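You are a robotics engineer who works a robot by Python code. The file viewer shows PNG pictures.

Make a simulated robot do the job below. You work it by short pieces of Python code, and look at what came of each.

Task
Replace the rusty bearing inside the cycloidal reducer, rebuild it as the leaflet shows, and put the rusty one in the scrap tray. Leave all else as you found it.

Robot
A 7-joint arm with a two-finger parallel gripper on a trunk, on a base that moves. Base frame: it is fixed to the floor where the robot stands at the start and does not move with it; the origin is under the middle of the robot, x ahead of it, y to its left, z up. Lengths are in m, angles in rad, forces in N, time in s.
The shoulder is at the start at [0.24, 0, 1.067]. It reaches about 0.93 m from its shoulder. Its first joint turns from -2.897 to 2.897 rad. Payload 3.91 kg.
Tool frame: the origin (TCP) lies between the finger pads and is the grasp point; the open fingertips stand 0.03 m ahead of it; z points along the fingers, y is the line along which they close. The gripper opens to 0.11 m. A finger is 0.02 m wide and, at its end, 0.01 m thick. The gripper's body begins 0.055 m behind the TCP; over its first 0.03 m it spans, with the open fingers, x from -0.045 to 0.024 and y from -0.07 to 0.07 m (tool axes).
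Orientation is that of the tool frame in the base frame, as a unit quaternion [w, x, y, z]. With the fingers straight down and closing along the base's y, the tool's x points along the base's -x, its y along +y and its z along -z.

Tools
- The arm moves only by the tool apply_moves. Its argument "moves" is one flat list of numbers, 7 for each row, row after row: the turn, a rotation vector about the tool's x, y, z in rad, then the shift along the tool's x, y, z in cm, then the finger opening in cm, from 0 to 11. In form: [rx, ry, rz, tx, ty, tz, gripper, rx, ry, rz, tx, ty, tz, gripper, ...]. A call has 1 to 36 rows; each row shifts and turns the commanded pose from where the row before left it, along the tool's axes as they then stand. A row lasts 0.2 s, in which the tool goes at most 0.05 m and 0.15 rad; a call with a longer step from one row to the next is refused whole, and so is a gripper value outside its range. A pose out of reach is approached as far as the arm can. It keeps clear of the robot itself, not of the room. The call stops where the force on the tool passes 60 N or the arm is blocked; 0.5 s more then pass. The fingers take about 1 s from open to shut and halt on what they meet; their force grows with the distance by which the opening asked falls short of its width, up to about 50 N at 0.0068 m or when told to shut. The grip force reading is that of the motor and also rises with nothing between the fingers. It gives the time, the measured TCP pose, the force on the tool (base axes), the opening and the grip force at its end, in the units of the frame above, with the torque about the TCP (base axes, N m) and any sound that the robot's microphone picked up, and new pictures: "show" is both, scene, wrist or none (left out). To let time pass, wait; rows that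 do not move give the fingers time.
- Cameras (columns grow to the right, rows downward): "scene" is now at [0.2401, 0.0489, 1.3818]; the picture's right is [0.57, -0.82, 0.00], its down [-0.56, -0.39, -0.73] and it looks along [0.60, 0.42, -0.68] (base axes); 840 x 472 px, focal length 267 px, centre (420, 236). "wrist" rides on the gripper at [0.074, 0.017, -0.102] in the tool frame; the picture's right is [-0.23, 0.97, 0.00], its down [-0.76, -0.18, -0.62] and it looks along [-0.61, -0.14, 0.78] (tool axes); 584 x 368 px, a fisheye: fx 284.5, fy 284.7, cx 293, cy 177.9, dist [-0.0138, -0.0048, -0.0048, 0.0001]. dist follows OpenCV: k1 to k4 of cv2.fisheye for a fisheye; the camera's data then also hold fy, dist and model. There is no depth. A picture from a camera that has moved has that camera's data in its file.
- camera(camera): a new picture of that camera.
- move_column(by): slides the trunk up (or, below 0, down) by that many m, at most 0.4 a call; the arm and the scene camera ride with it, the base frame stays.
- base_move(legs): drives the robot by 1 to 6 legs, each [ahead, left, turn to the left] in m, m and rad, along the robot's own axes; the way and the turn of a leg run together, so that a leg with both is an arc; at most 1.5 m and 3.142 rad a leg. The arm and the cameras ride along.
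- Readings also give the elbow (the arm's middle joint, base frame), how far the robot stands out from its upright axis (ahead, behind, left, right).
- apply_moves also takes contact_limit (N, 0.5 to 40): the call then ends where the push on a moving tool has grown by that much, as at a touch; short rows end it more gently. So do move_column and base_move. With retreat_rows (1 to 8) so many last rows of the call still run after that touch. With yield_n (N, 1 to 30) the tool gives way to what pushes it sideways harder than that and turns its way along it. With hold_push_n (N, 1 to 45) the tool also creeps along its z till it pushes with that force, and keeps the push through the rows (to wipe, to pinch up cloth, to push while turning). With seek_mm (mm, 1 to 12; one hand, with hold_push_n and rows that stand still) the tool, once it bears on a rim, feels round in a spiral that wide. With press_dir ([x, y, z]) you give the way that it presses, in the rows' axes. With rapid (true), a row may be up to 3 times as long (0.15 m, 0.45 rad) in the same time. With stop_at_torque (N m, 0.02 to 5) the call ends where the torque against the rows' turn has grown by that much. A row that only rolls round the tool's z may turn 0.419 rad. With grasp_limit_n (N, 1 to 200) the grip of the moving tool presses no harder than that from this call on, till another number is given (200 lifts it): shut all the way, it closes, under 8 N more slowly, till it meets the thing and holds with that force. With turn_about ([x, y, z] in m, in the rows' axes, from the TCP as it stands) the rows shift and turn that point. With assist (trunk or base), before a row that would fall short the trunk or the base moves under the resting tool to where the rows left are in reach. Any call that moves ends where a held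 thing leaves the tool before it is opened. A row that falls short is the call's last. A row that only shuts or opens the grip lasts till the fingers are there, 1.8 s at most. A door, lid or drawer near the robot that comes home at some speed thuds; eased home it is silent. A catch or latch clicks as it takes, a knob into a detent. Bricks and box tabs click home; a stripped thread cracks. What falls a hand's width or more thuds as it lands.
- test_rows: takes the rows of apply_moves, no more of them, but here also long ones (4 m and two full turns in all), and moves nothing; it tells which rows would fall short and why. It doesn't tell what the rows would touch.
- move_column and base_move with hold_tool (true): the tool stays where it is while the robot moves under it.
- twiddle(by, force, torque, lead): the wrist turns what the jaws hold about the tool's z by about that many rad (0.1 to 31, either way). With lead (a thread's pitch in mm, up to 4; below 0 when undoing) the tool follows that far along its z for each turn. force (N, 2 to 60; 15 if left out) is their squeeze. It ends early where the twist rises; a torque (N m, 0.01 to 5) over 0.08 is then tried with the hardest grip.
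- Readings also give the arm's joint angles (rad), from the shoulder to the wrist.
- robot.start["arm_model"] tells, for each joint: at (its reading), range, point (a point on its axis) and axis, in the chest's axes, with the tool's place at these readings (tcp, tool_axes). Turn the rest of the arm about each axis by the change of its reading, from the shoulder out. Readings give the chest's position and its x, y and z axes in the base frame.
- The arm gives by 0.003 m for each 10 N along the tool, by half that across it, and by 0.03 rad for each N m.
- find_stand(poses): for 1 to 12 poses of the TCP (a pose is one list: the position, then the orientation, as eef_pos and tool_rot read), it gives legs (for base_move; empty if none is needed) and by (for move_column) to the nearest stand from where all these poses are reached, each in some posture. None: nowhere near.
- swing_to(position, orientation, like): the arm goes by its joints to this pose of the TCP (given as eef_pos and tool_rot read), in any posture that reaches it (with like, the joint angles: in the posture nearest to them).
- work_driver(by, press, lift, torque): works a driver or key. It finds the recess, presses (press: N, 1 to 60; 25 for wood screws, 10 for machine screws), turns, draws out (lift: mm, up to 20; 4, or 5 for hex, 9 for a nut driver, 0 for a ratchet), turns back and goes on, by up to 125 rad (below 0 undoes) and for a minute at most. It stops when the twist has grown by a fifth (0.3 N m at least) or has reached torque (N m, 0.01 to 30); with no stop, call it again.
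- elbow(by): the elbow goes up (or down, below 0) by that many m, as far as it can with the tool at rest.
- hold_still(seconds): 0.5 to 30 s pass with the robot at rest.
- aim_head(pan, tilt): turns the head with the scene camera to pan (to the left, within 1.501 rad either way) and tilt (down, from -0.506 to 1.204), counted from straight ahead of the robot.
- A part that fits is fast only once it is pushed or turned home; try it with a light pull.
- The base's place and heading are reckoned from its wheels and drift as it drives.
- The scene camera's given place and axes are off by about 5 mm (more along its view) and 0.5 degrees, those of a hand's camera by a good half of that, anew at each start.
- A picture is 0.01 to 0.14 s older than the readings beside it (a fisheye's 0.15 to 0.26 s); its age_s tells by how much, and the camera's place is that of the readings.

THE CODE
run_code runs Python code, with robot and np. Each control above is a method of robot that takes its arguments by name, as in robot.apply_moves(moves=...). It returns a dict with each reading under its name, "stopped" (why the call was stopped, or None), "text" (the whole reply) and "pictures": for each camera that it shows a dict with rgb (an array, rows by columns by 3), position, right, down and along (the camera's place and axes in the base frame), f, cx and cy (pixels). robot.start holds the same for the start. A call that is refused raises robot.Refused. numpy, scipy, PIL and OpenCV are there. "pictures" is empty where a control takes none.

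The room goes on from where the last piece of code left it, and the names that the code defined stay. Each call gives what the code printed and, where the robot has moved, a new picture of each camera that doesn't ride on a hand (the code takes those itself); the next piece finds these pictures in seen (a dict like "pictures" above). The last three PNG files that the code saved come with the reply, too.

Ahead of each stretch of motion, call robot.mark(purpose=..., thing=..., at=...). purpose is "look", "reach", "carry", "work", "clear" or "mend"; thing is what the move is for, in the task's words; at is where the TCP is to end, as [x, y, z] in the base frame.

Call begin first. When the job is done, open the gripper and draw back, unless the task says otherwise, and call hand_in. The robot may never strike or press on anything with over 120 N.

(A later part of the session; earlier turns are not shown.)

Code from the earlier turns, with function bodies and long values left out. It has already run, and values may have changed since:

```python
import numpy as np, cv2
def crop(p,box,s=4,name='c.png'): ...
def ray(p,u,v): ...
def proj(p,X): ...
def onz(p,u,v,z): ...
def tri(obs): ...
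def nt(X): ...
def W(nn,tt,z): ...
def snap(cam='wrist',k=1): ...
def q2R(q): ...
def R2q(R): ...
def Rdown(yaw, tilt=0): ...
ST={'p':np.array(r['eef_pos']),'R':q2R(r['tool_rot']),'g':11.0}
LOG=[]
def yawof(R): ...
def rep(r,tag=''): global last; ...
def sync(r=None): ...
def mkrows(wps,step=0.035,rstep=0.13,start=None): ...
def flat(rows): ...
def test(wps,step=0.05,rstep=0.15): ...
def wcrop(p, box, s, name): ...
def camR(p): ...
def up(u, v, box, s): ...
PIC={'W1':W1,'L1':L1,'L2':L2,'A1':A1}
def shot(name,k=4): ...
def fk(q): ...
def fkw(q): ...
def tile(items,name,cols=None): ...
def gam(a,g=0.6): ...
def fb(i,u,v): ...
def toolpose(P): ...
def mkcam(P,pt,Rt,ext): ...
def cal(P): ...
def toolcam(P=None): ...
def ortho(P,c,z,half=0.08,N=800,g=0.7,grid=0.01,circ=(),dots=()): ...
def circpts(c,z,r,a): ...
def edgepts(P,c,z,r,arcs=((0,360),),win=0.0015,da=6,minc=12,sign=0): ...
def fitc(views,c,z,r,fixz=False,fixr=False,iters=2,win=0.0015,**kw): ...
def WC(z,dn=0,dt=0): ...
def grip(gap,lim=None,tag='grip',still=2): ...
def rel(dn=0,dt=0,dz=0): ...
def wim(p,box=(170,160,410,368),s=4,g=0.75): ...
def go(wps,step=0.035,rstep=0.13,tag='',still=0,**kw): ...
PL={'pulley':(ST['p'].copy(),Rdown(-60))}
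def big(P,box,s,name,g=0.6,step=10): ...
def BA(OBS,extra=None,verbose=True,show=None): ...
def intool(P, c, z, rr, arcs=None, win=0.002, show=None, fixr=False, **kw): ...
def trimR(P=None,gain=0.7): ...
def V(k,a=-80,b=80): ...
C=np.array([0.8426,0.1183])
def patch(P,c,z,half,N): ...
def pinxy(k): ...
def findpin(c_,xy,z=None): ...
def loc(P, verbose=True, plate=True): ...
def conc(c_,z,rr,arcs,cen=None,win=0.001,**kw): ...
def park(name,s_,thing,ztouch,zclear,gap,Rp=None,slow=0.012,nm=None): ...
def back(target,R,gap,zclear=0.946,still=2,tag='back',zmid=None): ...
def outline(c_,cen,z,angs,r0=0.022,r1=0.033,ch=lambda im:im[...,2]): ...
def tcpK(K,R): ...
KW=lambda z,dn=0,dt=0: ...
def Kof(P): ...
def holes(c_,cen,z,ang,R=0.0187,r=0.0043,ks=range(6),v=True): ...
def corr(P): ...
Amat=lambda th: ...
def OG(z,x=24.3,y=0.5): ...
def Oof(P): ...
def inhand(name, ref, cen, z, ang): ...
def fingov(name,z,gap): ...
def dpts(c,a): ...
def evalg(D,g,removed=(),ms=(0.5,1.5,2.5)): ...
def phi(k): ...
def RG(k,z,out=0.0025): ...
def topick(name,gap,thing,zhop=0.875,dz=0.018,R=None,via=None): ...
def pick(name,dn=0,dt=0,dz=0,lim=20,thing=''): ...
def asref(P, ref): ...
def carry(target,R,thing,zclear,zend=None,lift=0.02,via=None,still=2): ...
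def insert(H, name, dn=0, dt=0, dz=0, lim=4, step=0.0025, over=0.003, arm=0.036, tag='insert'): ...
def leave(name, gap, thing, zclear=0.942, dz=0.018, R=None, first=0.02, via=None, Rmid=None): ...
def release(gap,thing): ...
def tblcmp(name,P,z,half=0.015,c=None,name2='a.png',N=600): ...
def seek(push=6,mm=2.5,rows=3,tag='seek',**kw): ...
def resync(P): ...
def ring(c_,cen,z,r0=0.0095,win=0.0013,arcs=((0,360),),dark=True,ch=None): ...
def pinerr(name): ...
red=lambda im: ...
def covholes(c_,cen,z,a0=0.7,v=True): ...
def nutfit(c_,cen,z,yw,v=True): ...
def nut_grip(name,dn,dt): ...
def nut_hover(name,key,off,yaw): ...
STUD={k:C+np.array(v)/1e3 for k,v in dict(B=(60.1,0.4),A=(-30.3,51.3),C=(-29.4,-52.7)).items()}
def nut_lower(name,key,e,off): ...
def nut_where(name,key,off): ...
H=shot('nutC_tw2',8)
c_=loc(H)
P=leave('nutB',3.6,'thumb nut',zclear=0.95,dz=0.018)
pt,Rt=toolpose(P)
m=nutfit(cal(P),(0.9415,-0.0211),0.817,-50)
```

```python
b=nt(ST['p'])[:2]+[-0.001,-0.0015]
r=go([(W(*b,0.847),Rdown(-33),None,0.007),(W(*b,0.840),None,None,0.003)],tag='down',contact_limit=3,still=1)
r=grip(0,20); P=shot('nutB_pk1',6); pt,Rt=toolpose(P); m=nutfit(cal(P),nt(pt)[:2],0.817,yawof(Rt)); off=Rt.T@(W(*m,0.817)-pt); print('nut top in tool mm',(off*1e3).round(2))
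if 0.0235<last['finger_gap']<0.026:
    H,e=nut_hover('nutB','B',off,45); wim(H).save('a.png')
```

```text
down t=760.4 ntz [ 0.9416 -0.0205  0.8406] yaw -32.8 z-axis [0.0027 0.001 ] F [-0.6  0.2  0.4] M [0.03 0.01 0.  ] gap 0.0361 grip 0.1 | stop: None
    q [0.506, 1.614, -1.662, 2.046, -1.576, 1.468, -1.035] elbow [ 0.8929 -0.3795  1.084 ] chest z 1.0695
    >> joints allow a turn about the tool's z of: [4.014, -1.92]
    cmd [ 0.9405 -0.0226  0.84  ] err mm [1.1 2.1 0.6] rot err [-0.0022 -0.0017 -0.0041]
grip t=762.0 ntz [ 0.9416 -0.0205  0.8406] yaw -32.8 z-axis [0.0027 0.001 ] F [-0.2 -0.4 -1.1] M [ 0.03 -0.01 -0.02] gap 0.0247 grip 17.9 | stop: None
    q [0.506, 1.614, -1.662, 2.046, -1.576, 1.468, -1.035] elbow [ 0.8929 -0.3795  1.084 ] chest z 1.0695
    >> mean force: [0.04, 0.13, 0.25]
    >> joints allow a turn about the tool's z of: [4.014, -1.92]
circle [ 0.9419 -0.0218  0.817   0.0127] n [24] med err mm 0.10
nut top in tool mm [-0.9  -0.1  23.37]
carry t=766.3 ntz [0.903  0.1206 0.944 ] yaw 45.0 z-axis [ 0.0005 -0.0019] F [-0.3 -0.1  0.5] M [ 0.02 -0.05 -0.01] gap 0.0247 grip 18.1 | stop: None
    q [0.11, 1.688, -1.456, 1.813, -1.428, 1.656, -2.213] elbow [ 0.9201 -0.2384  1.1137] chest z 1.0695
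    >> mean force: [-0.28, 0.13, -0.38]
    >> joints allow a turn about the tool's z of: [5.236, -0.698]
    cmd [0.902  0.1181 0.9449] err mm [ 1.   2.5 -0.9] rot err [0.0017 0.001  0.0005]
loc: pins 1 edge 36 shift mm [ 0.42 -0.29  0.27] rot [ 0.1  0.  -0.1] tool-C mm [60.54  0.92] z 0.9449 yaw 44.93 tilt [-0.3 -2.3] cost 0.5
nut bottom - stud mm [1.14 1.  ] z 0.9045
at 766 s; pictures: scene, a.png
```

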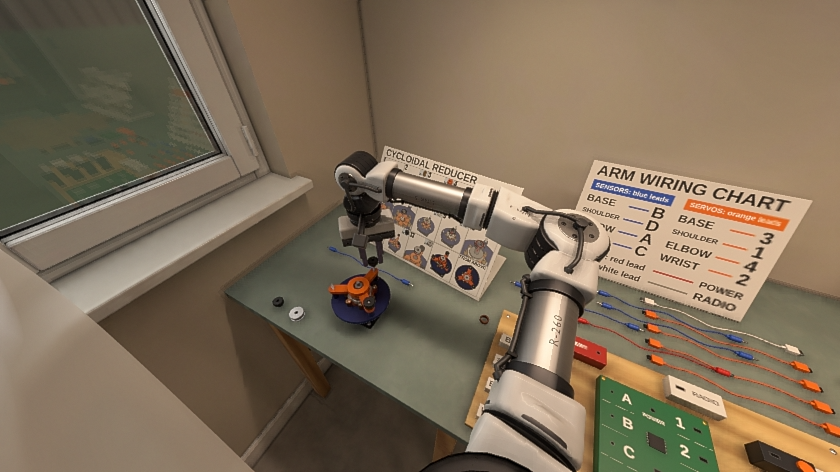

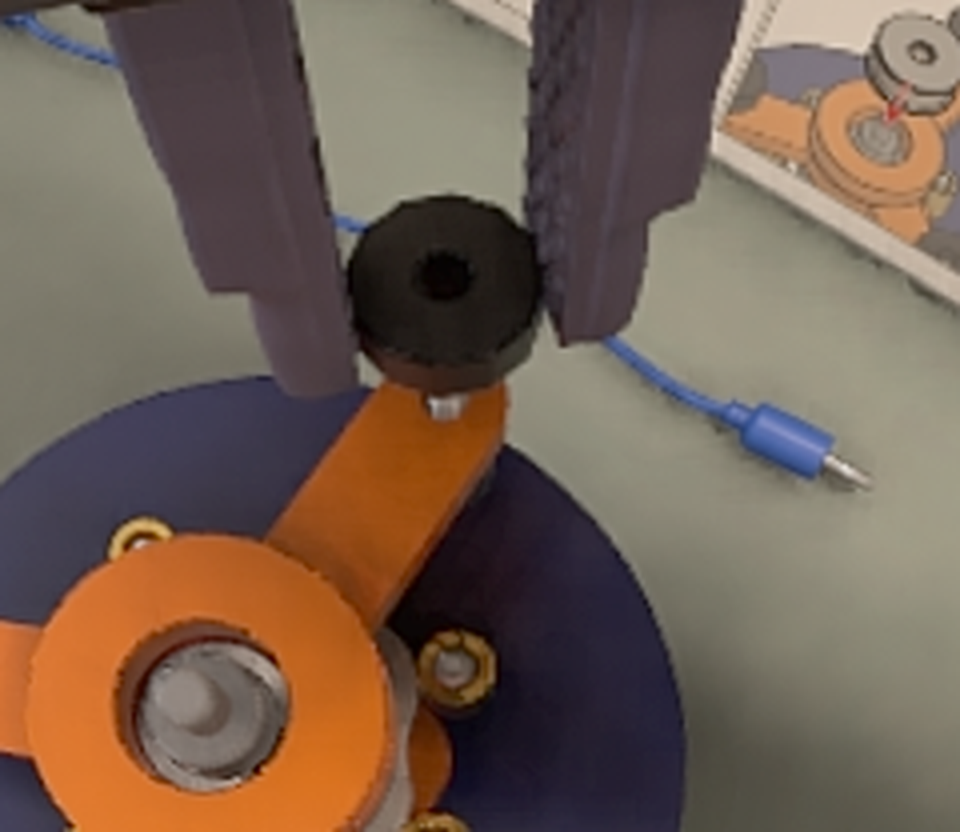

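```python
def nut_on(name,key,e,off,yaw):
    f=np.array([np.cos(np.radians(yaw)),np.sin(np.radians(yaw))]); d=(STUD[key]+0.0008*f-e[:2])*0.7
    r=go([(rel(d[0],d[1],-0.001),None),(rel(d[0],d[1],-(e[2]-0.8865)-0.001),None,None,0.0022)],tag='lower',contact_limit=3)
    H,e=nut_where(name+'_in',key,off)
    robot.mark(purpose='work',thing='thumb nut',at=W(*STUD[key],0.9265).tolist())
    if e[2]>0.8915:
        r=seek(4,2.0); H,e=nut_where(name+'_in2',key,off); resync(H)
    return H,e
H,e=nut_on('nutB','B',e,off,45); wim(H).save('a.png')
```

```text
lower t=767.9 ntz [0.9037 0.12   0.9394] yaw 45.0 z-axis [ 0.0009 -0.0039] F [-0.9  0.1  0.2] M [-0.01 -0.05  0.03] gap 0.0247 grip 18.4 | stop: stopped in row 6: the force on the tool changed by as much as was asked; the commanded pose now lies on the row's line, as far along as the tool got
    q [0.112, 1.682, -1.463, 1.817, -1.436, 1.649, -2.21] elbow [ 0.922  -0.2406  1.1119] chest z 1.0695
    >> joints allow a turn about the tool's z of: [5.236, -0.698]
    >> stopped in row 6: the force on the tool changed by as much as was asked; the commanded pose now lies on the row's line, as far along as the tool got
    cmd [0.9016 0.1178 0.9394] err mm [2.1 2.2 0. ] rot err [0.0034 0.0021 0.0005]
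loc: pins 1 edge 37 shift mm [ 0.04 -0.23  0.23] rot [-0.1 -0.2 -0. ] tool-C mm [59.99  1.35] z 0.9396 yaw 44.88 tilt [ 0.8 -3.9] cost 0.7
nut bottom - stud mm [0.63 1.36] z 0.8992
seek t=785.5 ntz [0.9035 0.1194 0.9273] yaw 44.5 z-axis [0.0015 0.0024] F [ 1.1  1.7 -0.3] M [-0.01 -0.01  0.  ] gap 0.0247 grip 18.1 | stop: stopped in row 3: it sank and bears again, or is held from two sides; the commanded pose is now the measured one
    q [0.115, 1.674, -1.484, 1.826, -1.452, 1.627, -2.201] elbow [ 0.9213 -0.2403  1.1089] chest z 1.0694
    >> mean force: [0.21, 0.43, 3.19]
    >> joints allow a turn about the tool's z of: [5.236, -0.698]
    >> the tool went since the first touch: [0.0001, 0.0, -0.0004]
    >> stopped in row 3: it sank and bears again, or is held from two sides; the commanded pose is now the measured one
loc: pins 1 edge 37 shift mm [ 0.24 -0.19  0.47] rot [-0.1 -0.2 -0.1] tool-C mm [60.38  1.27] z 0.9282 yaw 44.45 tilt [1.7 3.1] cost 1.5
nut bottom - stud mm [1.06 1.56] z 0.8878
at 785 s; pictures: scene, a.png
```

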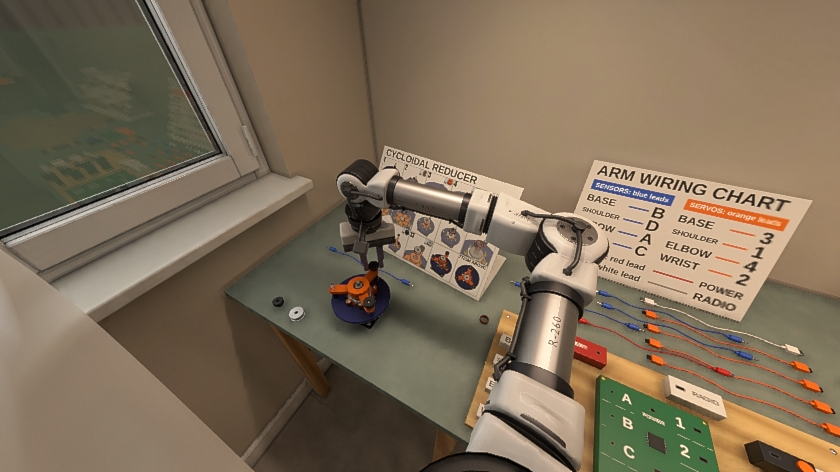

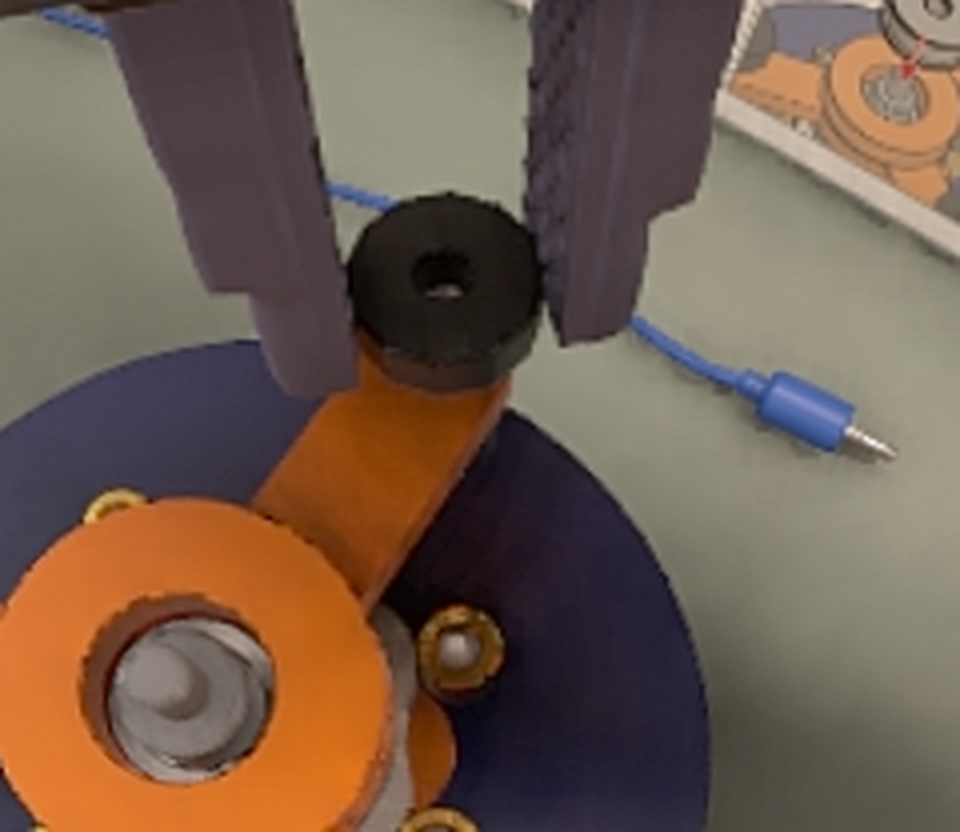

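```python
def nut_tighten(name,key):
    robot.mark(purpose='work',thing='thumb nut',at=W(*STUD[key],0.9265).tolist()); tot=0
    for i in range(2):
        r=rep(robot.twiddle(by=25 if i==0 else 8,force=20,torque=0.25,lead=1.0),'tw')
        if r['stopped']: break
    H=shot(name+'_tw',8); c_=loc(H); resync(H); ST['g']=r['finger_gap']*100
    return H,c_
H,c_=nut_tighten('nutB','B')
tile([ortho(c_,STUD['B'],0.9035,0.018,500,g=0.5,grid=0.004,circ=[(*STUD['B'],0.0127)]),ortho(loc(PIC['nB0']),STUD['B'],0.9035,0.018,500,g=0.5,grid=0.004,circ=[(*STUD['B'],0.0127)]),wim(H,s=2.4)],'a.png')
```

```text
tw t=852.3 ntz [0.9025 0.1197 0.9255] yaw -99.1 z-axis [ 0.001  -0.0017] F [ 0.2  0.3 -0.8] M [-0.01 -0.02  0.03] gap 0.0387 grip 0.0 | stop: the twist at the wrist rose to the torque asked for
    q [0.117, 1.857, -1.632, 1.827, -1.309, 1.443, 0.271] elbow [ 0.909  -0.2388  1.1688] chest z 1.0695
    >> mean force: [0.08, 0.06, -0.2]
    >> fingers rolled: 18.832
    >> strokes: 8
    >> stopped: the twist at the wrist rose to the torque asked for
loc: pins 1 edge 31 shift mm [ 0.16 -1.02  0.23] rot [-0.5 -0.   0.1] tool-C mm [60.31  0.15] z 0.9258 yaw -99.11 tilt [ 1.1 -1.7] cost 1.2
loc: pins 3 edge 35 shift mm [ 0.22  0.06 -0.46] rot [ 0.1 -0.6  0.6] tool-C mm [60.44 -0.36] z 0.9462 yaw -60.14 tilt [1.4 5.2] cost 3.9
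at 852 s; pictures: scene, a.png
```

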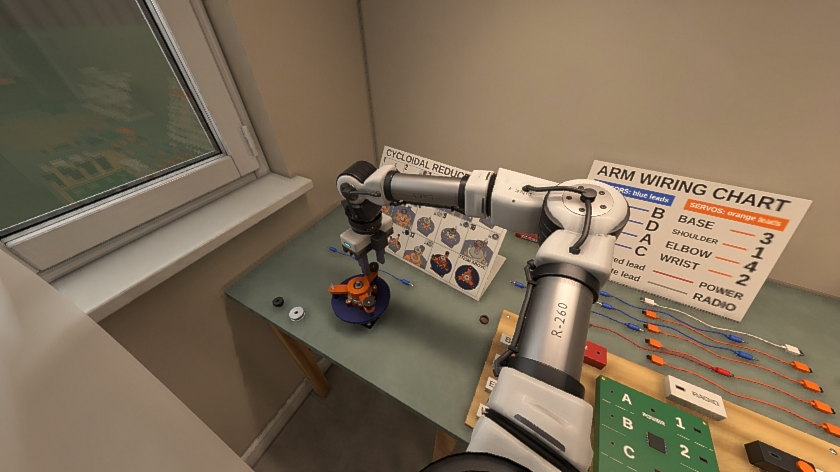

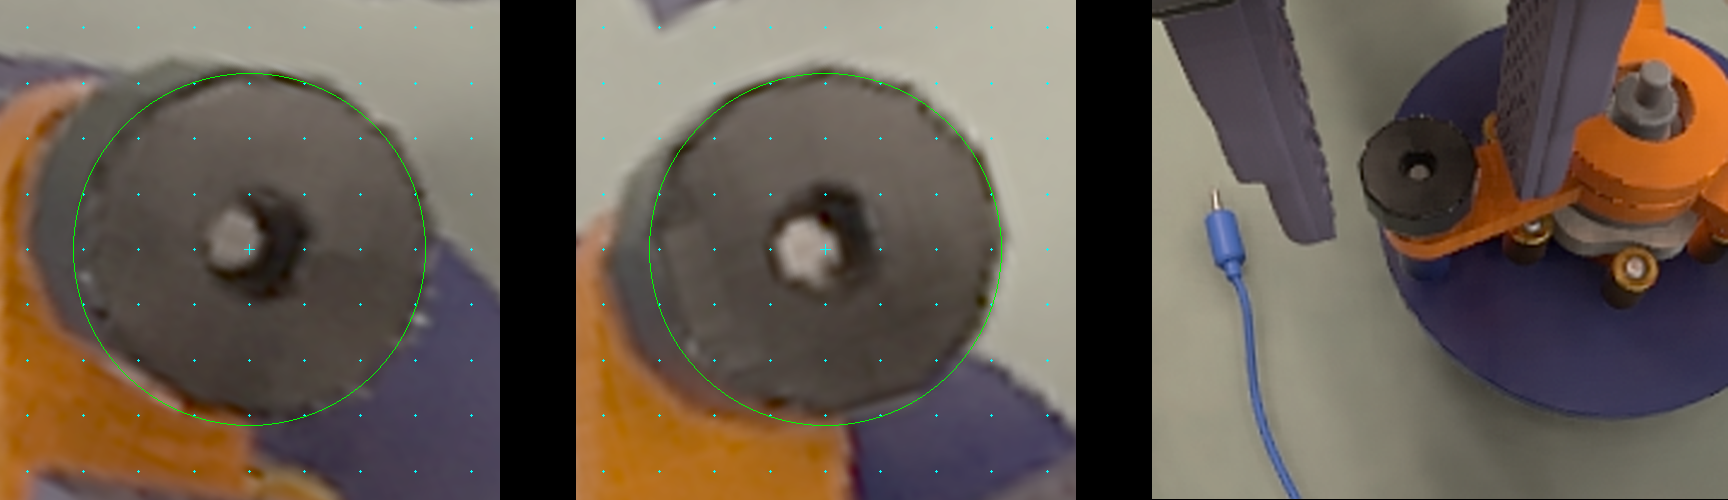

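```python
def flats(c_,cen,yw):
    e=edgepts(c_,cen,0.817,0.0127,((yw-100,yw+100),),win=0.0015,da=2)
    Qp=np.array([nt(onz(c_,*uv,0.817))[:2] for uv in e])-cen; a=np.arctan2(Qp[:,1],Qp[:,0]); rr=np.linalg.norm(Qp,axis=1)
    A=np.c_[np.ones_like(a),np.cos(a),np.sin(a),np.cos(12*a),np.sin(12*a)]; s=np.linalg.lstsq(A,rr,rcond=None)[0]
    print('amp mm %.2f'%(np.hypot(*s[3:])*1e3),'flat normal at %.1f'%((np.degrees(np.arctan2(s[4],s[3]))/12+15)%30)); return (np.degrees(np.arctan2(s[4],s[3]))/12+15)%30
mB=nutfit(cal(PIC['nB_rel']),(0.9415,-0.0211),0.817,10); flats(cal(PIC['nB_rel']),mB,10)
mA=nutfit(cal(PIC['nA_rel']),(0.7481,0.3143),0.817,80); fa=flats(cal(PIC['nA_rel']),mA,80)
yA=fa-60 if fa>15 else fa-30; print(yA)
PL['nutA']=(W(mA[0],mA[1]-0.0005,0.840),Rdown(yA))
P=leave('nutA',3.6,'thumb nut',zclear=0.95,dz=0.018)
pt,Rt=toolpose(P); m=nutfit(cal(P),mA,0.817,yA); print('nut - tool',(m-nt(pt)[:2])*1e3,'nut - cmd',(m-nt(ST['p'])[:2])*1e3); flats(cal(P),m,yA)
tile([ortho(cal(PIC[k]),mA,0.817,0.02,600,g=0.5,grid=0.004,dots=[nt(toolpose(PIC[k])[0])[:2]]) for k in ('nA_rel','nutA_pk0')],'b.png')
```

```text
circle [ 0.9425 -0.0213  0.817   0.0127] n [24] med err mm 0.10
amp mm 0.18 flat normal at 24.4
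circle [0.7484 0.3159 0.817  0.0127] n [24] med err mm 0.09
amp mm 0.15 flat normal at 5.3
-24.699673281020495
to nutA t=856.3 ntz [0.7468 0.3163 0.8587] yaw -24.5 z-axis [ 0.0037 -0.0014] F [ 0.3  0.1 -0.1] M [-0.01  0.01 -0.02] gap 0.0366 grip 0.0 | stop: None
    q [-0.518, 1.676, -1.698, 1.47, -1.456, 1.457, -0.74] elbow [ 0.855  -0.0275  1.1015] chest z 1.0695
    >> mean force: [0.03, -0.15, -0.51]
    >> joints allow a turn about the tool's z of: [4.014, -2.269]
    cmd [0.7484 0.3154 0.858 ] err mm [-1.5  0.9  0.7] rot err [-0.0002 -0.004  -0.004 ]
circle [0.7481 0.3142 0.817  0.0127] n [24] med err mm 0.12
nut - tool [ 0.2903 -2.1363] nut - cmd [-0.2685 -1.1978]
amp mm 0.16 flat normal at 7.2
at 856 s; pictures: scene, b.png
```

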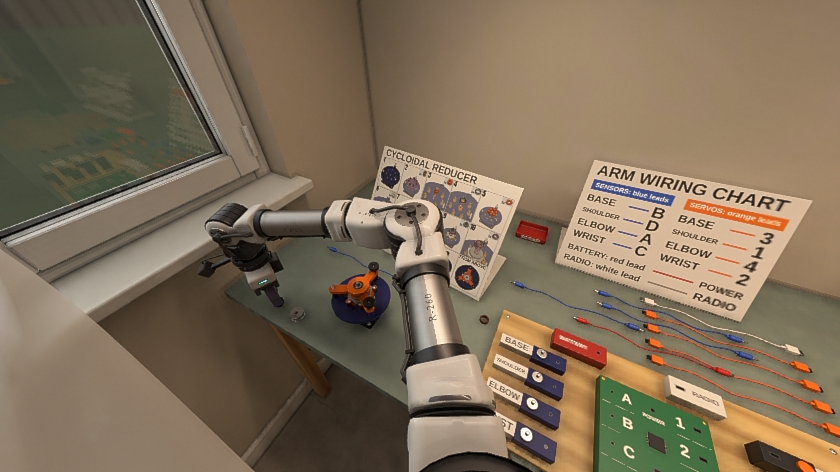

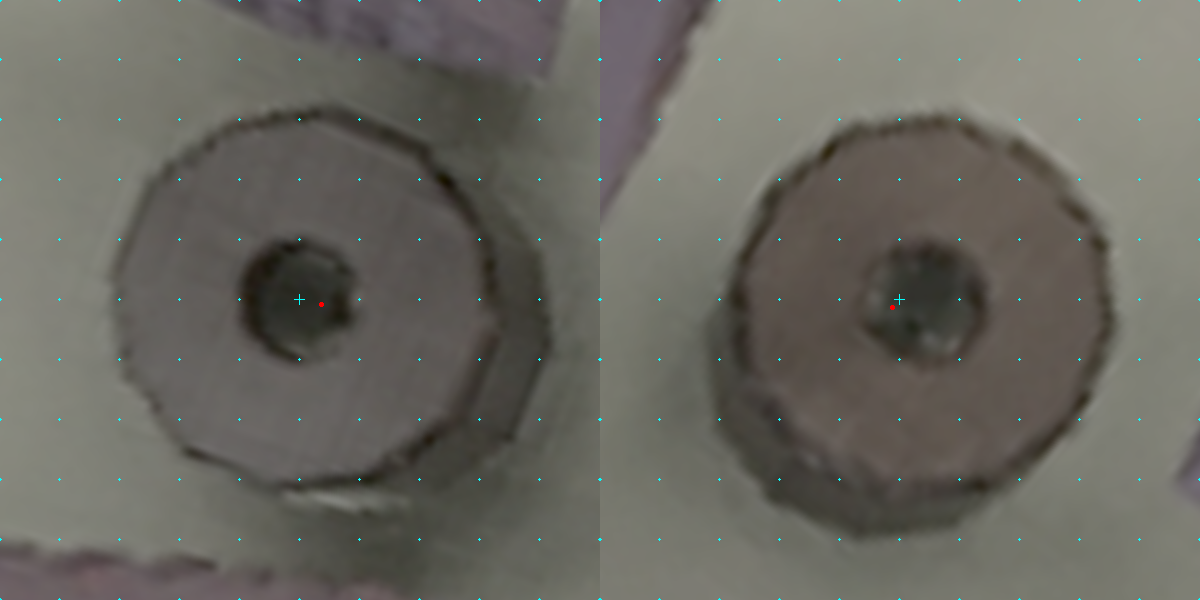

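```python
P,off=nut_grip('nutA',-0.0006,-0.0012)
if 0.0235<last['finger_gap']<0.026:
    H,e=nut_hover('nutA','A',off+[0.0011,0,0],45); wim(H).save('a.png')
    p,Rl=H['loc']; e=nt(p+Rl@(off+[0,0,0.017])); print((e[:2]-STUD['A'])*1e3)
```

```text
down t=857.8 ntz [0.7478 0.3133 0.8394] yaw -24.6 z-axis [ 0.0019 -0.0007] F [ 0.5 -0.6 -0.1] M [ 0.    0.01 -0.02] gap 0.0366 grip 0.1 | stop: None
    q [-0.517, 1.651, -1.721, 1.478, -1.478, 1.433, -0.731] elbow [ 0.8582 -0.0267  1.0924] chest z 1.0695
    >> joints allow a turn about the tool's z of: [4.014, -2.269]
    cmd [0.7478 0.3142 0.84  ] err mm [-0.  -0.9 -0.6] rot err [-0.0001 -0.002  -0.002 ]
grip t=859.3 ntz [0.7479 0.3133 0.8394] yaw -24.6 z-axis [ 0.0019 -0.0007] F [ 0.2  0.3 -0.5] M [-0.01 -0.02  0.02] gap 0.0243 grip 18.1 | stop: None
    q [-0.517, 1.651, -1.721, 1.478, -1.478, 1.433, -0.731] elbow [ 0.8582 -0.0267  1.0924] chest z 1.0695
    >> mean force: [0.03, 0.1, 0.09]
    >> joints allow a turn about the tool's z of: [4.014, -2.269]
circle [0.7489 0.312  0.817  0.0127] n [24] med err mm 0.10
nut top in tool mm [-1.52 -0.15 23.38]
carry t=863.5 ntz [0.81   0.1679 0.9446] yaw 44.8 z-axis [ 0.0005 -0.0019] F [ 0.7 -0.   0. ] M [ 0.01  0.03 -0.01] gap 0.0243 grip 17.8 | stop: None
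    q [-0.063, 1.717, -1.468, 1.883, -1.401, 1.623, -1.969] elbow [ 0.9138 -0.1785  1.1252] chest z 1.0695
    >> mean force: [0.29, 0.04, 0.17]
    >> joints allow a turn about the tool's z of: [5.061, -1.047]
    cmd [0.8119 0.1697 0.9449] err mm [-1.9 -1.8 -0.3] rot err [0.0017 0.001  0.0032]
loc: pins 3 edge 28 shift mm [ 0.73  0.35 -0.38] rot [0.4 0.6 0.3] tool-C mm [-32.12  50.24] z 0.9439 yaw 44.88 tilt [ 0.2 -0.3] cost 2.3
nut bottom - stud mm [-1.41 -1.18] z 0.9035
[-0.6336 -0.4047]
at 864 s; pictures: scene, a.png
```

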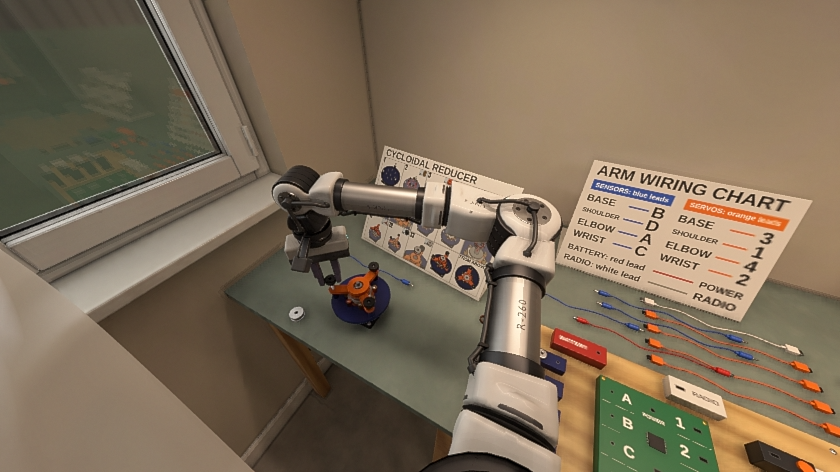

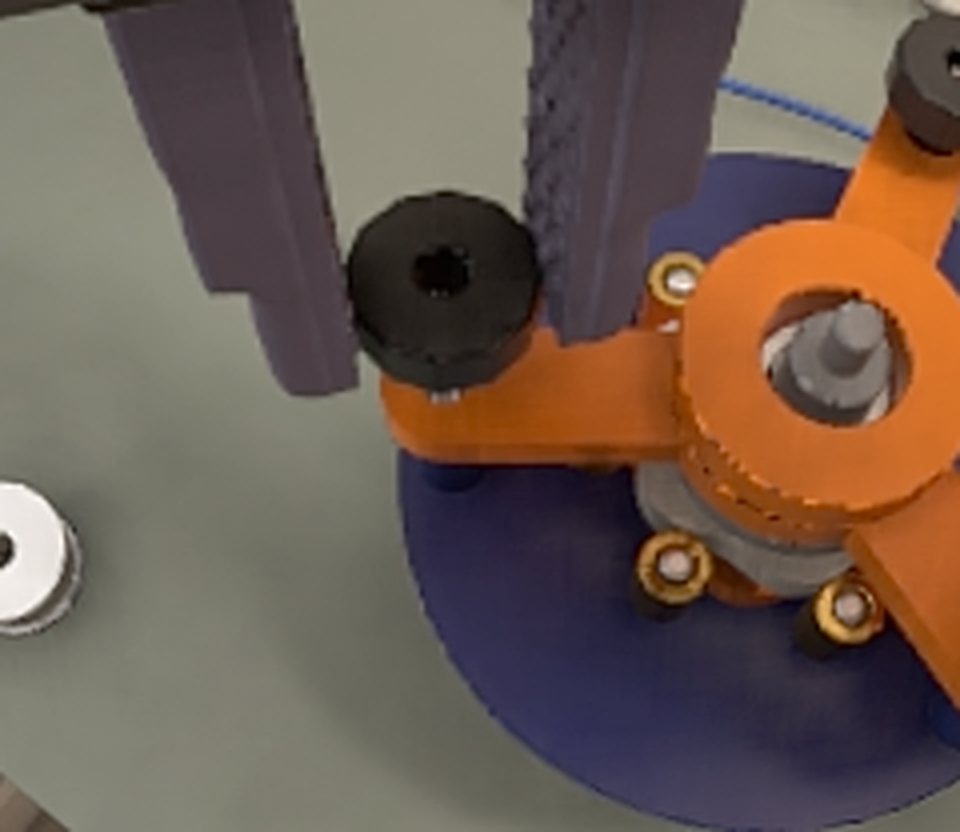

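```python
offA=off+[0.0011,0,0]
r=go([(rel(0.001,0.0009,0),None),(rel(0.001,0.0009,-0.0175),None,None,0.002)],tag='lower',contact_limit=4)
H,e=nut_where('nutA_in','A',offA)
if e[2]>0.9002:
    robot.mark(purpose='work',thing='thumb nut',at=W(*STUD['A'],0.9265).tolist())
    r=seek(4,2.0); H,e=nut_where('nutA_in2','A',offA); resync(H)
wim(H).save('a.png')
```

```text
lower t=865.7 ntz [0.8117 0.1707 0.9295] yaw 44.8 z-axis [ 0.0005 -0.0019] F [-0.7 -1.1  2.2] M [-0.07  0.02 -0.02] gap 0.0247 grip 18.9 | stop: None
    q [-0.068, 1.698, -1.494, 1.883, -1.426, 1.604, -1.969] elbow [ 0.9133 -0.1758  1.1157] chest z 1.0695
    >> joints allow a turn about the tool's z of: [5.061, -1.047]
    cmd [0.8129 0.1706 0.9274] err mm [-1.2  0.1  2.1] rot err [0.0017 0.001  0.0032]
loc: pins 3 edge 31 shift mm [ 1.02 -0.38  0.52] rot [ 0.5 -0.4  0.4] tool-C mm [-30.05  51.75] z 0.9298 yaw 44.88 tilt [ 1.7 -0.9] cost 4.8
nut bottom - stud mm [0.73 0.31] z 0.8894
at 866 s; pictures: scene, a.png
```

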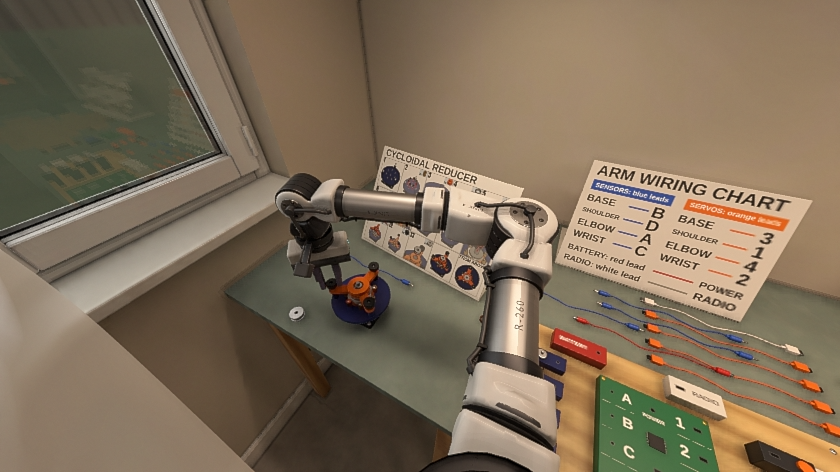

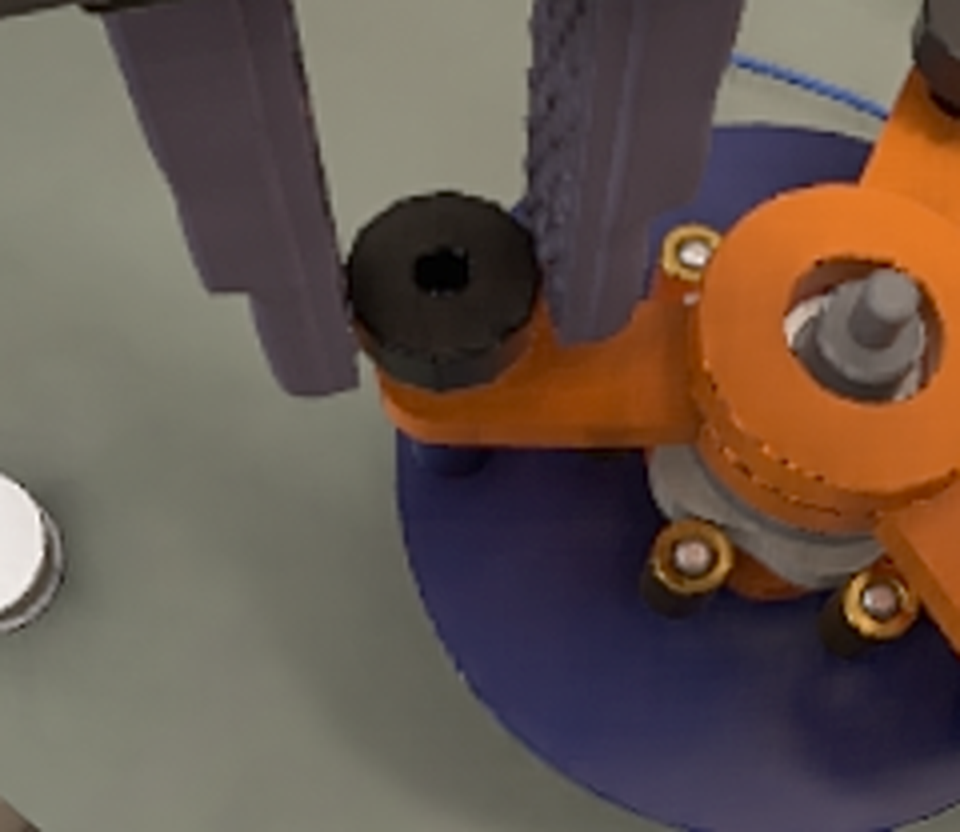

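```python
H,c_=nut_tighten('nutA','A')
tile([ortho(c_,STUD['A'],0.9035,0.018,500,g=0.5,grid=0.004,circ=[(*STUD['A'],0.0127)]),ortho(loc(PIC['nA0']),STUD['A'],0.9035,0.018,500,g=0.5,grid=0.004,circ=[(*STUD['A'],0.0127)]),wim(H,s=2.4)],'a.png')
tile([wim(PIC[k],box=(180,160,400,340),s=3) for k in ('A3','pul_g','pul_p1','pul_p2','pul_set','pul_rel')],'b.png',3)
for i in range(3,9): r_=LOG[i][1]; print(i,LOG[i][0],nt(np.array(r_['eef_pos'])).round(4),r_['ft_force'],r_['finger_gap'],r_['grip_force'],r_['stopped'])
```

```text
tw t=935.4 ntz [0.812 0.171 0.927] yaw -155.6 z-axis [-0.0134 -0.0108] F [0.3 0.  0.2] M [ 0.05 -0.04  0.  ] gap 0.0385 grip 0.0 | stop: None
    q [-0.084, 2.004, -1.731, 1.873, -1.176, 1.311, 1.438] elbow [ 0.8854 -0.1731  1.216 ] chest z 1.0696
    >> mean force: [0.09, 0.01, -0.02]
    >> fingers rolled: 20.071
    >> strokes: 8
tw t=946.5 ntz [0.8117 0.171  0.927 ] yaw -161.0 z-axis [-0.0159 -0.0082] F [-0.1 -0.4 -0.1] M [-0.05 -0.    0.01] gap 0.0385 grip 0.2 | stop: the twist at the wrist rose to the torque asked for
    q [-0.086, 2.014, -1.74, 1.874, -1.166, 1.299, 1.527] elbow [ 0.8848 -0.1713  1.2154] chest z 1.0696
    >> mean force: [-0.38, -0.26, 0.0]
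    >> fingers rolled: 0.017
    >> strokes: 2
    >> stopped: the twist at the wrist rose to the torque asked for
loc: pins 2 edge 34 shift mm [0.11 0.13 0.09] rot [-0.6  0.6  0.6] tool-C mm [-31.19  51.47] z 0.9274 yaw -160.90 tilt [-16.5  -9.1] cost 3.7
loc: pins 2 edge 18 shift mm [ 0.29 -0.1   0.18] rot [-0.3 -0.4  0.1] tool-C mm [-31.17  52.6 ] z 0.9449 yaw -59.92 tilt [-0.   3.2] cost 1.3
3  [0.8517 0.0967 0.9986] [-1.2, 0.9, 0.4] 0.0602 0.1 None
4 pre [0.8378 0.1262 0.9674] [0.5, 0.7, 0.0] 0.0456 0.0 None
5 down [0.8424 0.1171 0.9276] [-0.3, -0.3, -0.5] 0.0456 0.1 None
6 grip [0.8425 0.1172 0.9276] [-0.5, -0.4, -0.4] 0.0327 31.2 None
7 pull [0.8433 0.1188 0.9298] [-0.4, -1.3, -8.2] 0.0327 31.0 None
8 pull [0.8444 0.1179 0.9513] [-0.3, -0.5, -0.6] 0.0327 31.5 None
at 947 s; pictures: scene, a.png, b.png
```

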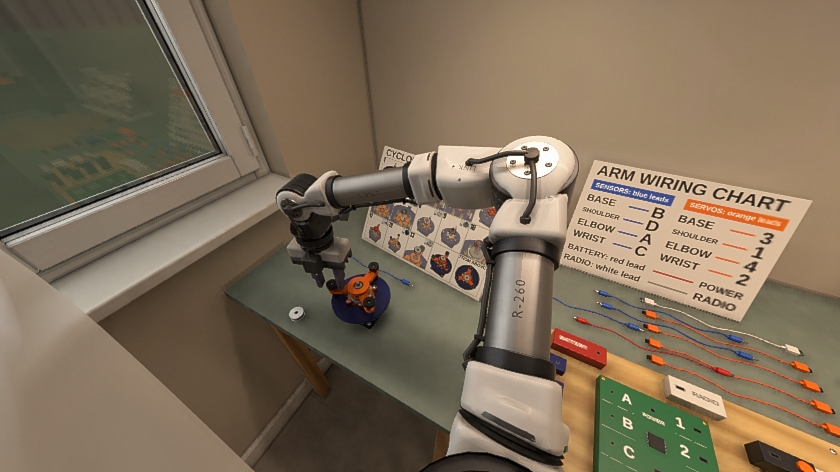

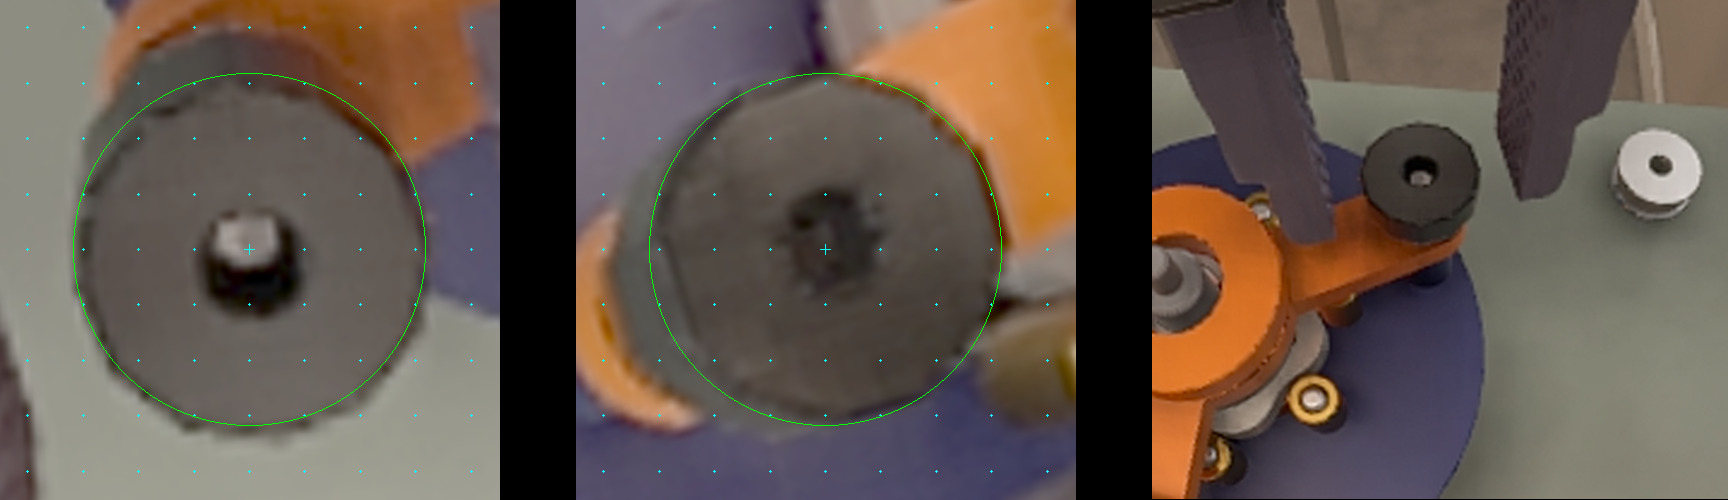

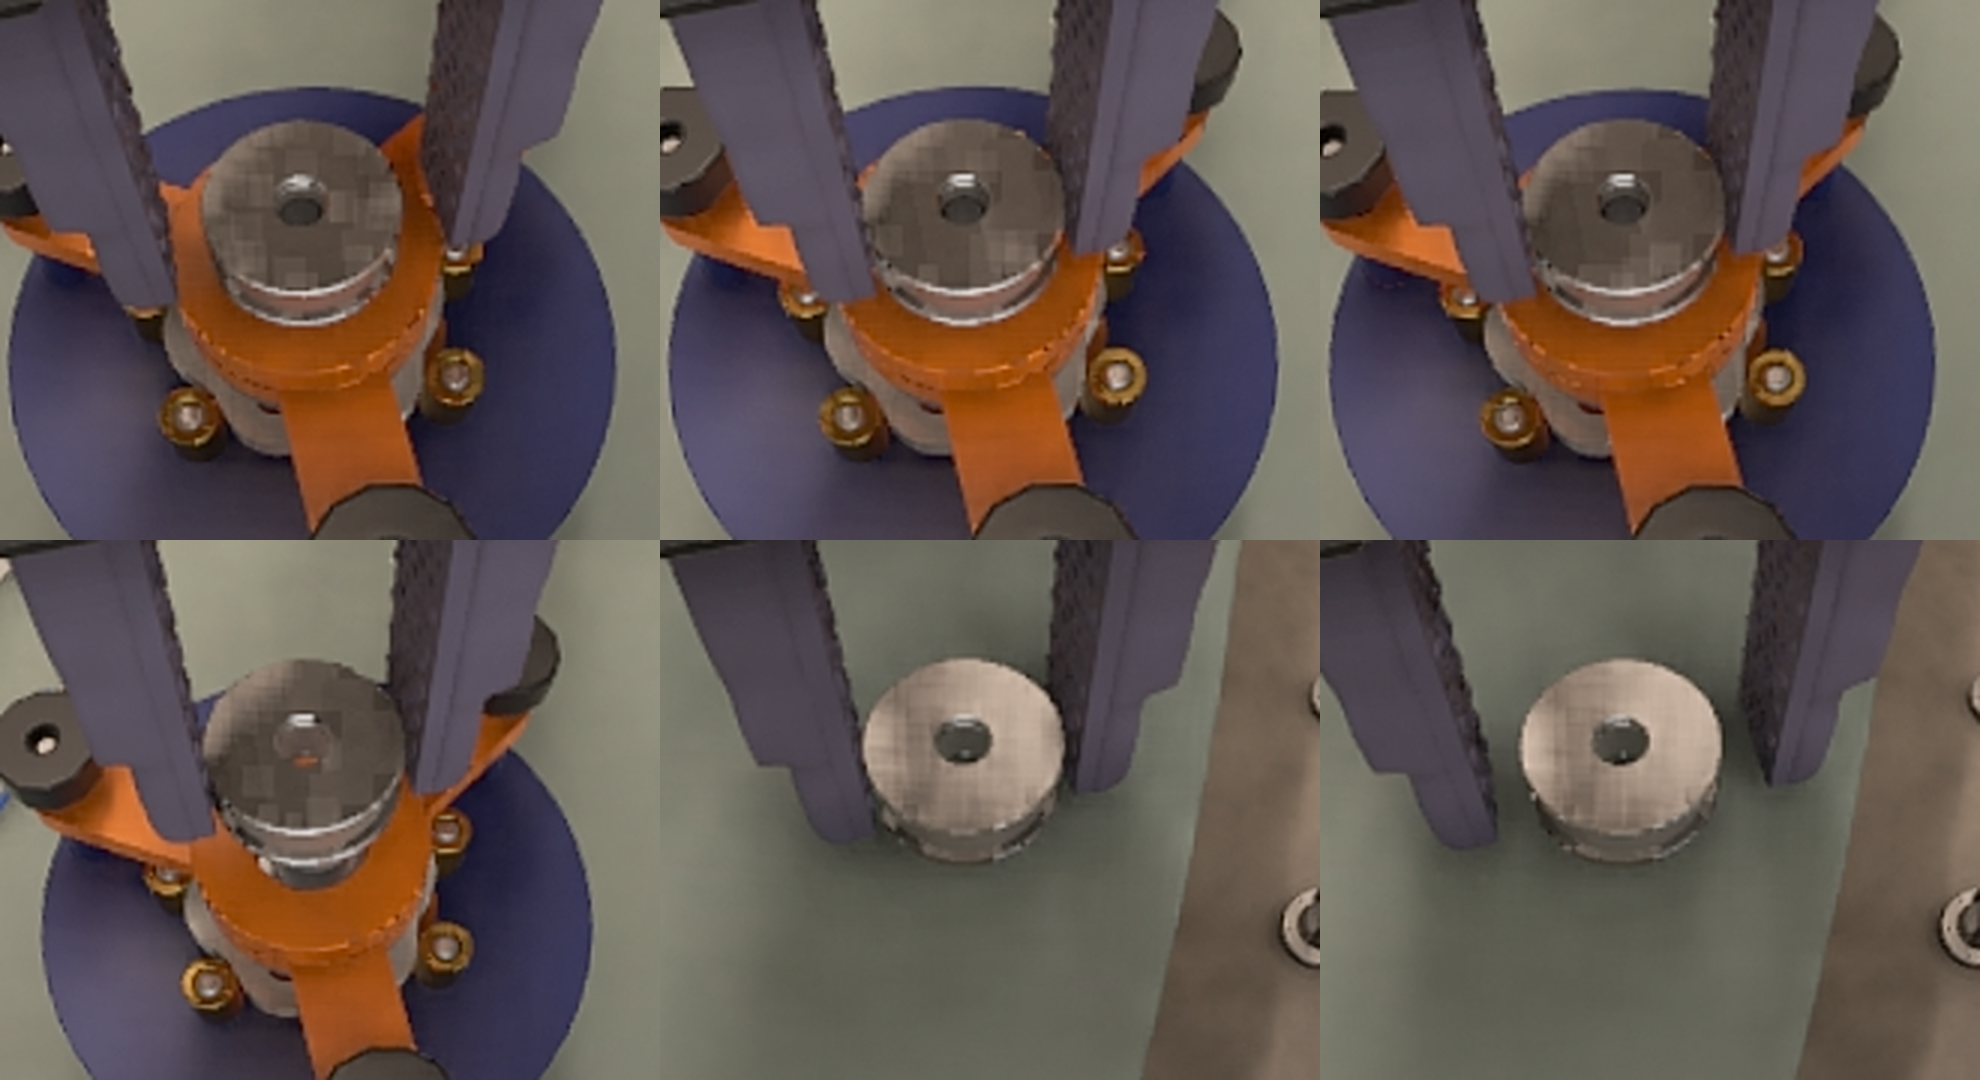

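```python
P=leave('pulley',4.5,'pulley',zclear=0.95,dz=0.018)
Q=PIC['pul_g']; cq=loc(Q); zp=0.9103-(Q['loc'][0][2]-toolpose(PIC['pul_set'])[0][2]); print('top on table',zp)
def pulfit(c_,cen,z,yw=-60): return fitc([(c_,((yw-75,yw+75),))],cen,z,0.0168,fixz=True,fixr=True,win=0.0025,iters=3)[:2]
for k in ('pul_set','pul_rel','pulley_pk0'):
    pt=toolpose(PIC[k])[0]; m=pulfit(cal(PIC[k]),(0.749,0.2497),zp); print(k,'pulley - tool',(m-nt(pt)[:2])*1e3,pt[2])
tile([ortho(cal(PIC[k]),(0.749,0.2497),zp,0.025,600,g=0.7,grid=0.005,dots=[nt(toolpose(PIC[k])[0])[:2]]) for k in ('pul_set','pulley_pk0')],'a.png')
```

```text
to pulley t=951.0 ntz [0.7499 0.2512 0.8488] yaw -59.8 z-axis [-0.0016  0.0013] F [-0.5 -0.4 -0.1] M [ 0.01  0.01 -0.02] gap 0.0446 grip 0.1 | stop: None
    q [-0.34, 1.653, -1.67, 1.73, -1.503, 1.459, -0.037] elbow [ 0.8874 -0.0818  1.0903] chest z 1.0653
    >> mean force: [-0.11, 0.3, -0.25]
    >> joints allow a turn about the tool's z of: [2.967, -2.967]
    cmd [0.749  0.2497 0.8494] err mm [ 0.9  1.5 -0.6] rot err [ 0.0007  0.0019 -0.0036]
loc: pins 2 edge 35 shift mm [-0.25  0.26  0.06] rot [-0.2 -0.6  0.3] tool-C mm [ 0.33 -1.45] z 0.9287 yaw -59.97 tilt [3.5 2.4] cost 1.8
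top on table 0.8136341630043539
circle [0.7487 0.2505 0.8136 0.0168] n [25] med err mm 0.10
pul_set pulley - tool [-0.4458  1.1193] 0.8320043011731633
circle [0.7481 0.2499 0.8136 0.0168] n [25] med err mm 0.09
pul_rel pulley - tool [0.2292 0.6645] 0.8329783266686221
circle [0.7482 0.2507 0.8136 0.0168] n [25] med err mm 0.07
pulley_pk0 pulley - tool [-1.7124  0.1381] 0.8493826129559705
at 951 s; pictures: scene, a.png
```

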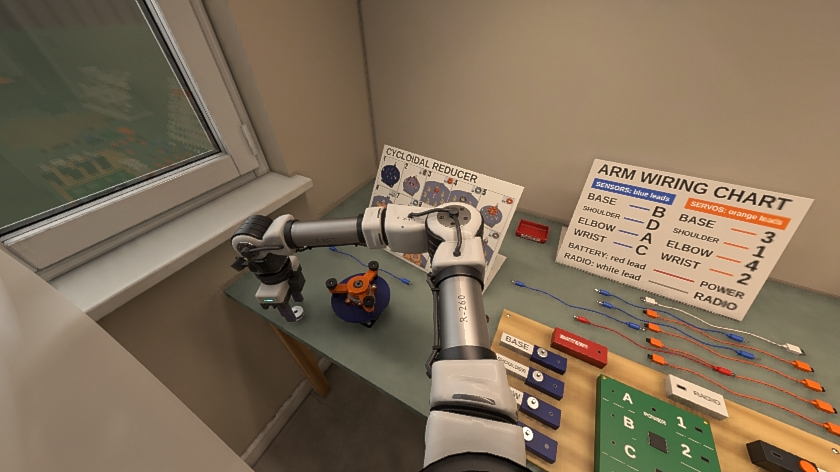

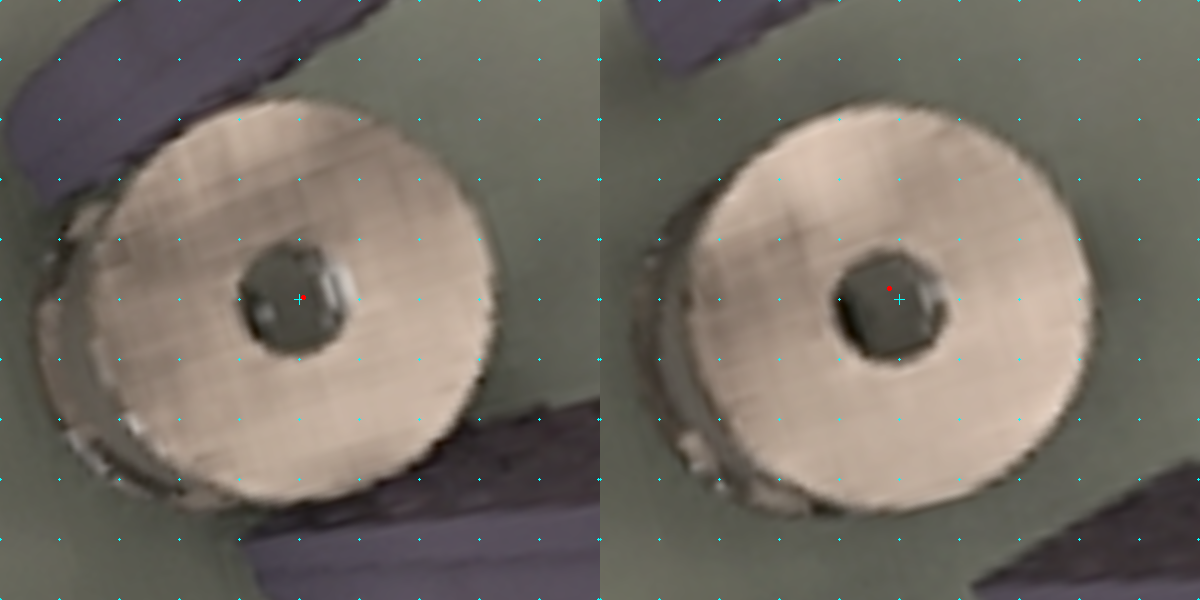

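```python
P=pick('pulley',-0.0011,-0.0005,0.0005,40)
pt=toolpose(P)[0]; m=pulfit(cal(P),(0.7485,0.2505),zp); print('pulley - tool',(m-nt(pt)[:2])*1e3,pt[2])
ks=('nutA_in','nutA_tw','nutB_in','nutB_tw','nutC_tw2','nutC_h','nA0','nB0','nC0','cv_g')
tile([ortho(loc(PIC[k],False),C,0.9055,0.008,380,grid=0.002) for k in ks],'a.png',5)
tile([wim(PIC['pul_set'],box=(220,180,360,300),s=5),wim(P,box=(220,180,360,300),s=5)],'b.png')
```

```text
down t=952.2 ntz [0.7478 0.2491 0.8313] yaw -59.8 z-axis [-0.0016  0.0013] F [ 0.2  0.  -0.1] M [0.04 0.01 0.01] gap 0.0446 grip 0.0 | stop: None
    q [-0.344, 1.632, -1.695, 1.733, -1.527, 1.436, -0.03] elbow [ 0.8882 -0.0828  1.0813] chest z 1.0653
    >> joints allow a turn about the tool's z of: [2.967, -2.967]
    cmd [0.7479 0.2492 0.8319] err mm [-0.1 -0.1 -0.6] rot err [ 0.0007  0.0019 -0.0036]
grip t=953.6 ntz [0.7478 0.2491 0.8312] yaw -59.8 z-axis [-0.0016  0.0013] F [ 0.2 -0.5 -0.5] M [-0.02 -0.   -0.02] gap 0.0332 grip 38.7 | stop: None
    q [-0.344, 1.632, -1.695, 1.733, -1.527, 1.436, -0.03] elbow [ 0.8882 -0.0828  1.0813] chest z 1.0653
    >> mean force: [-0.13, -0.31, -0.11]
    >> joints allow a turn about the tool's z of: [2.967, -2.967]
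circle [0.748  0.2493 0.8136 0.0168] n [25] med err mm 0.04
pulley - tool [-0.3167  0.6756] 0.8318694394289099
at 954 s; pictures: scene, a.png, b.png
```

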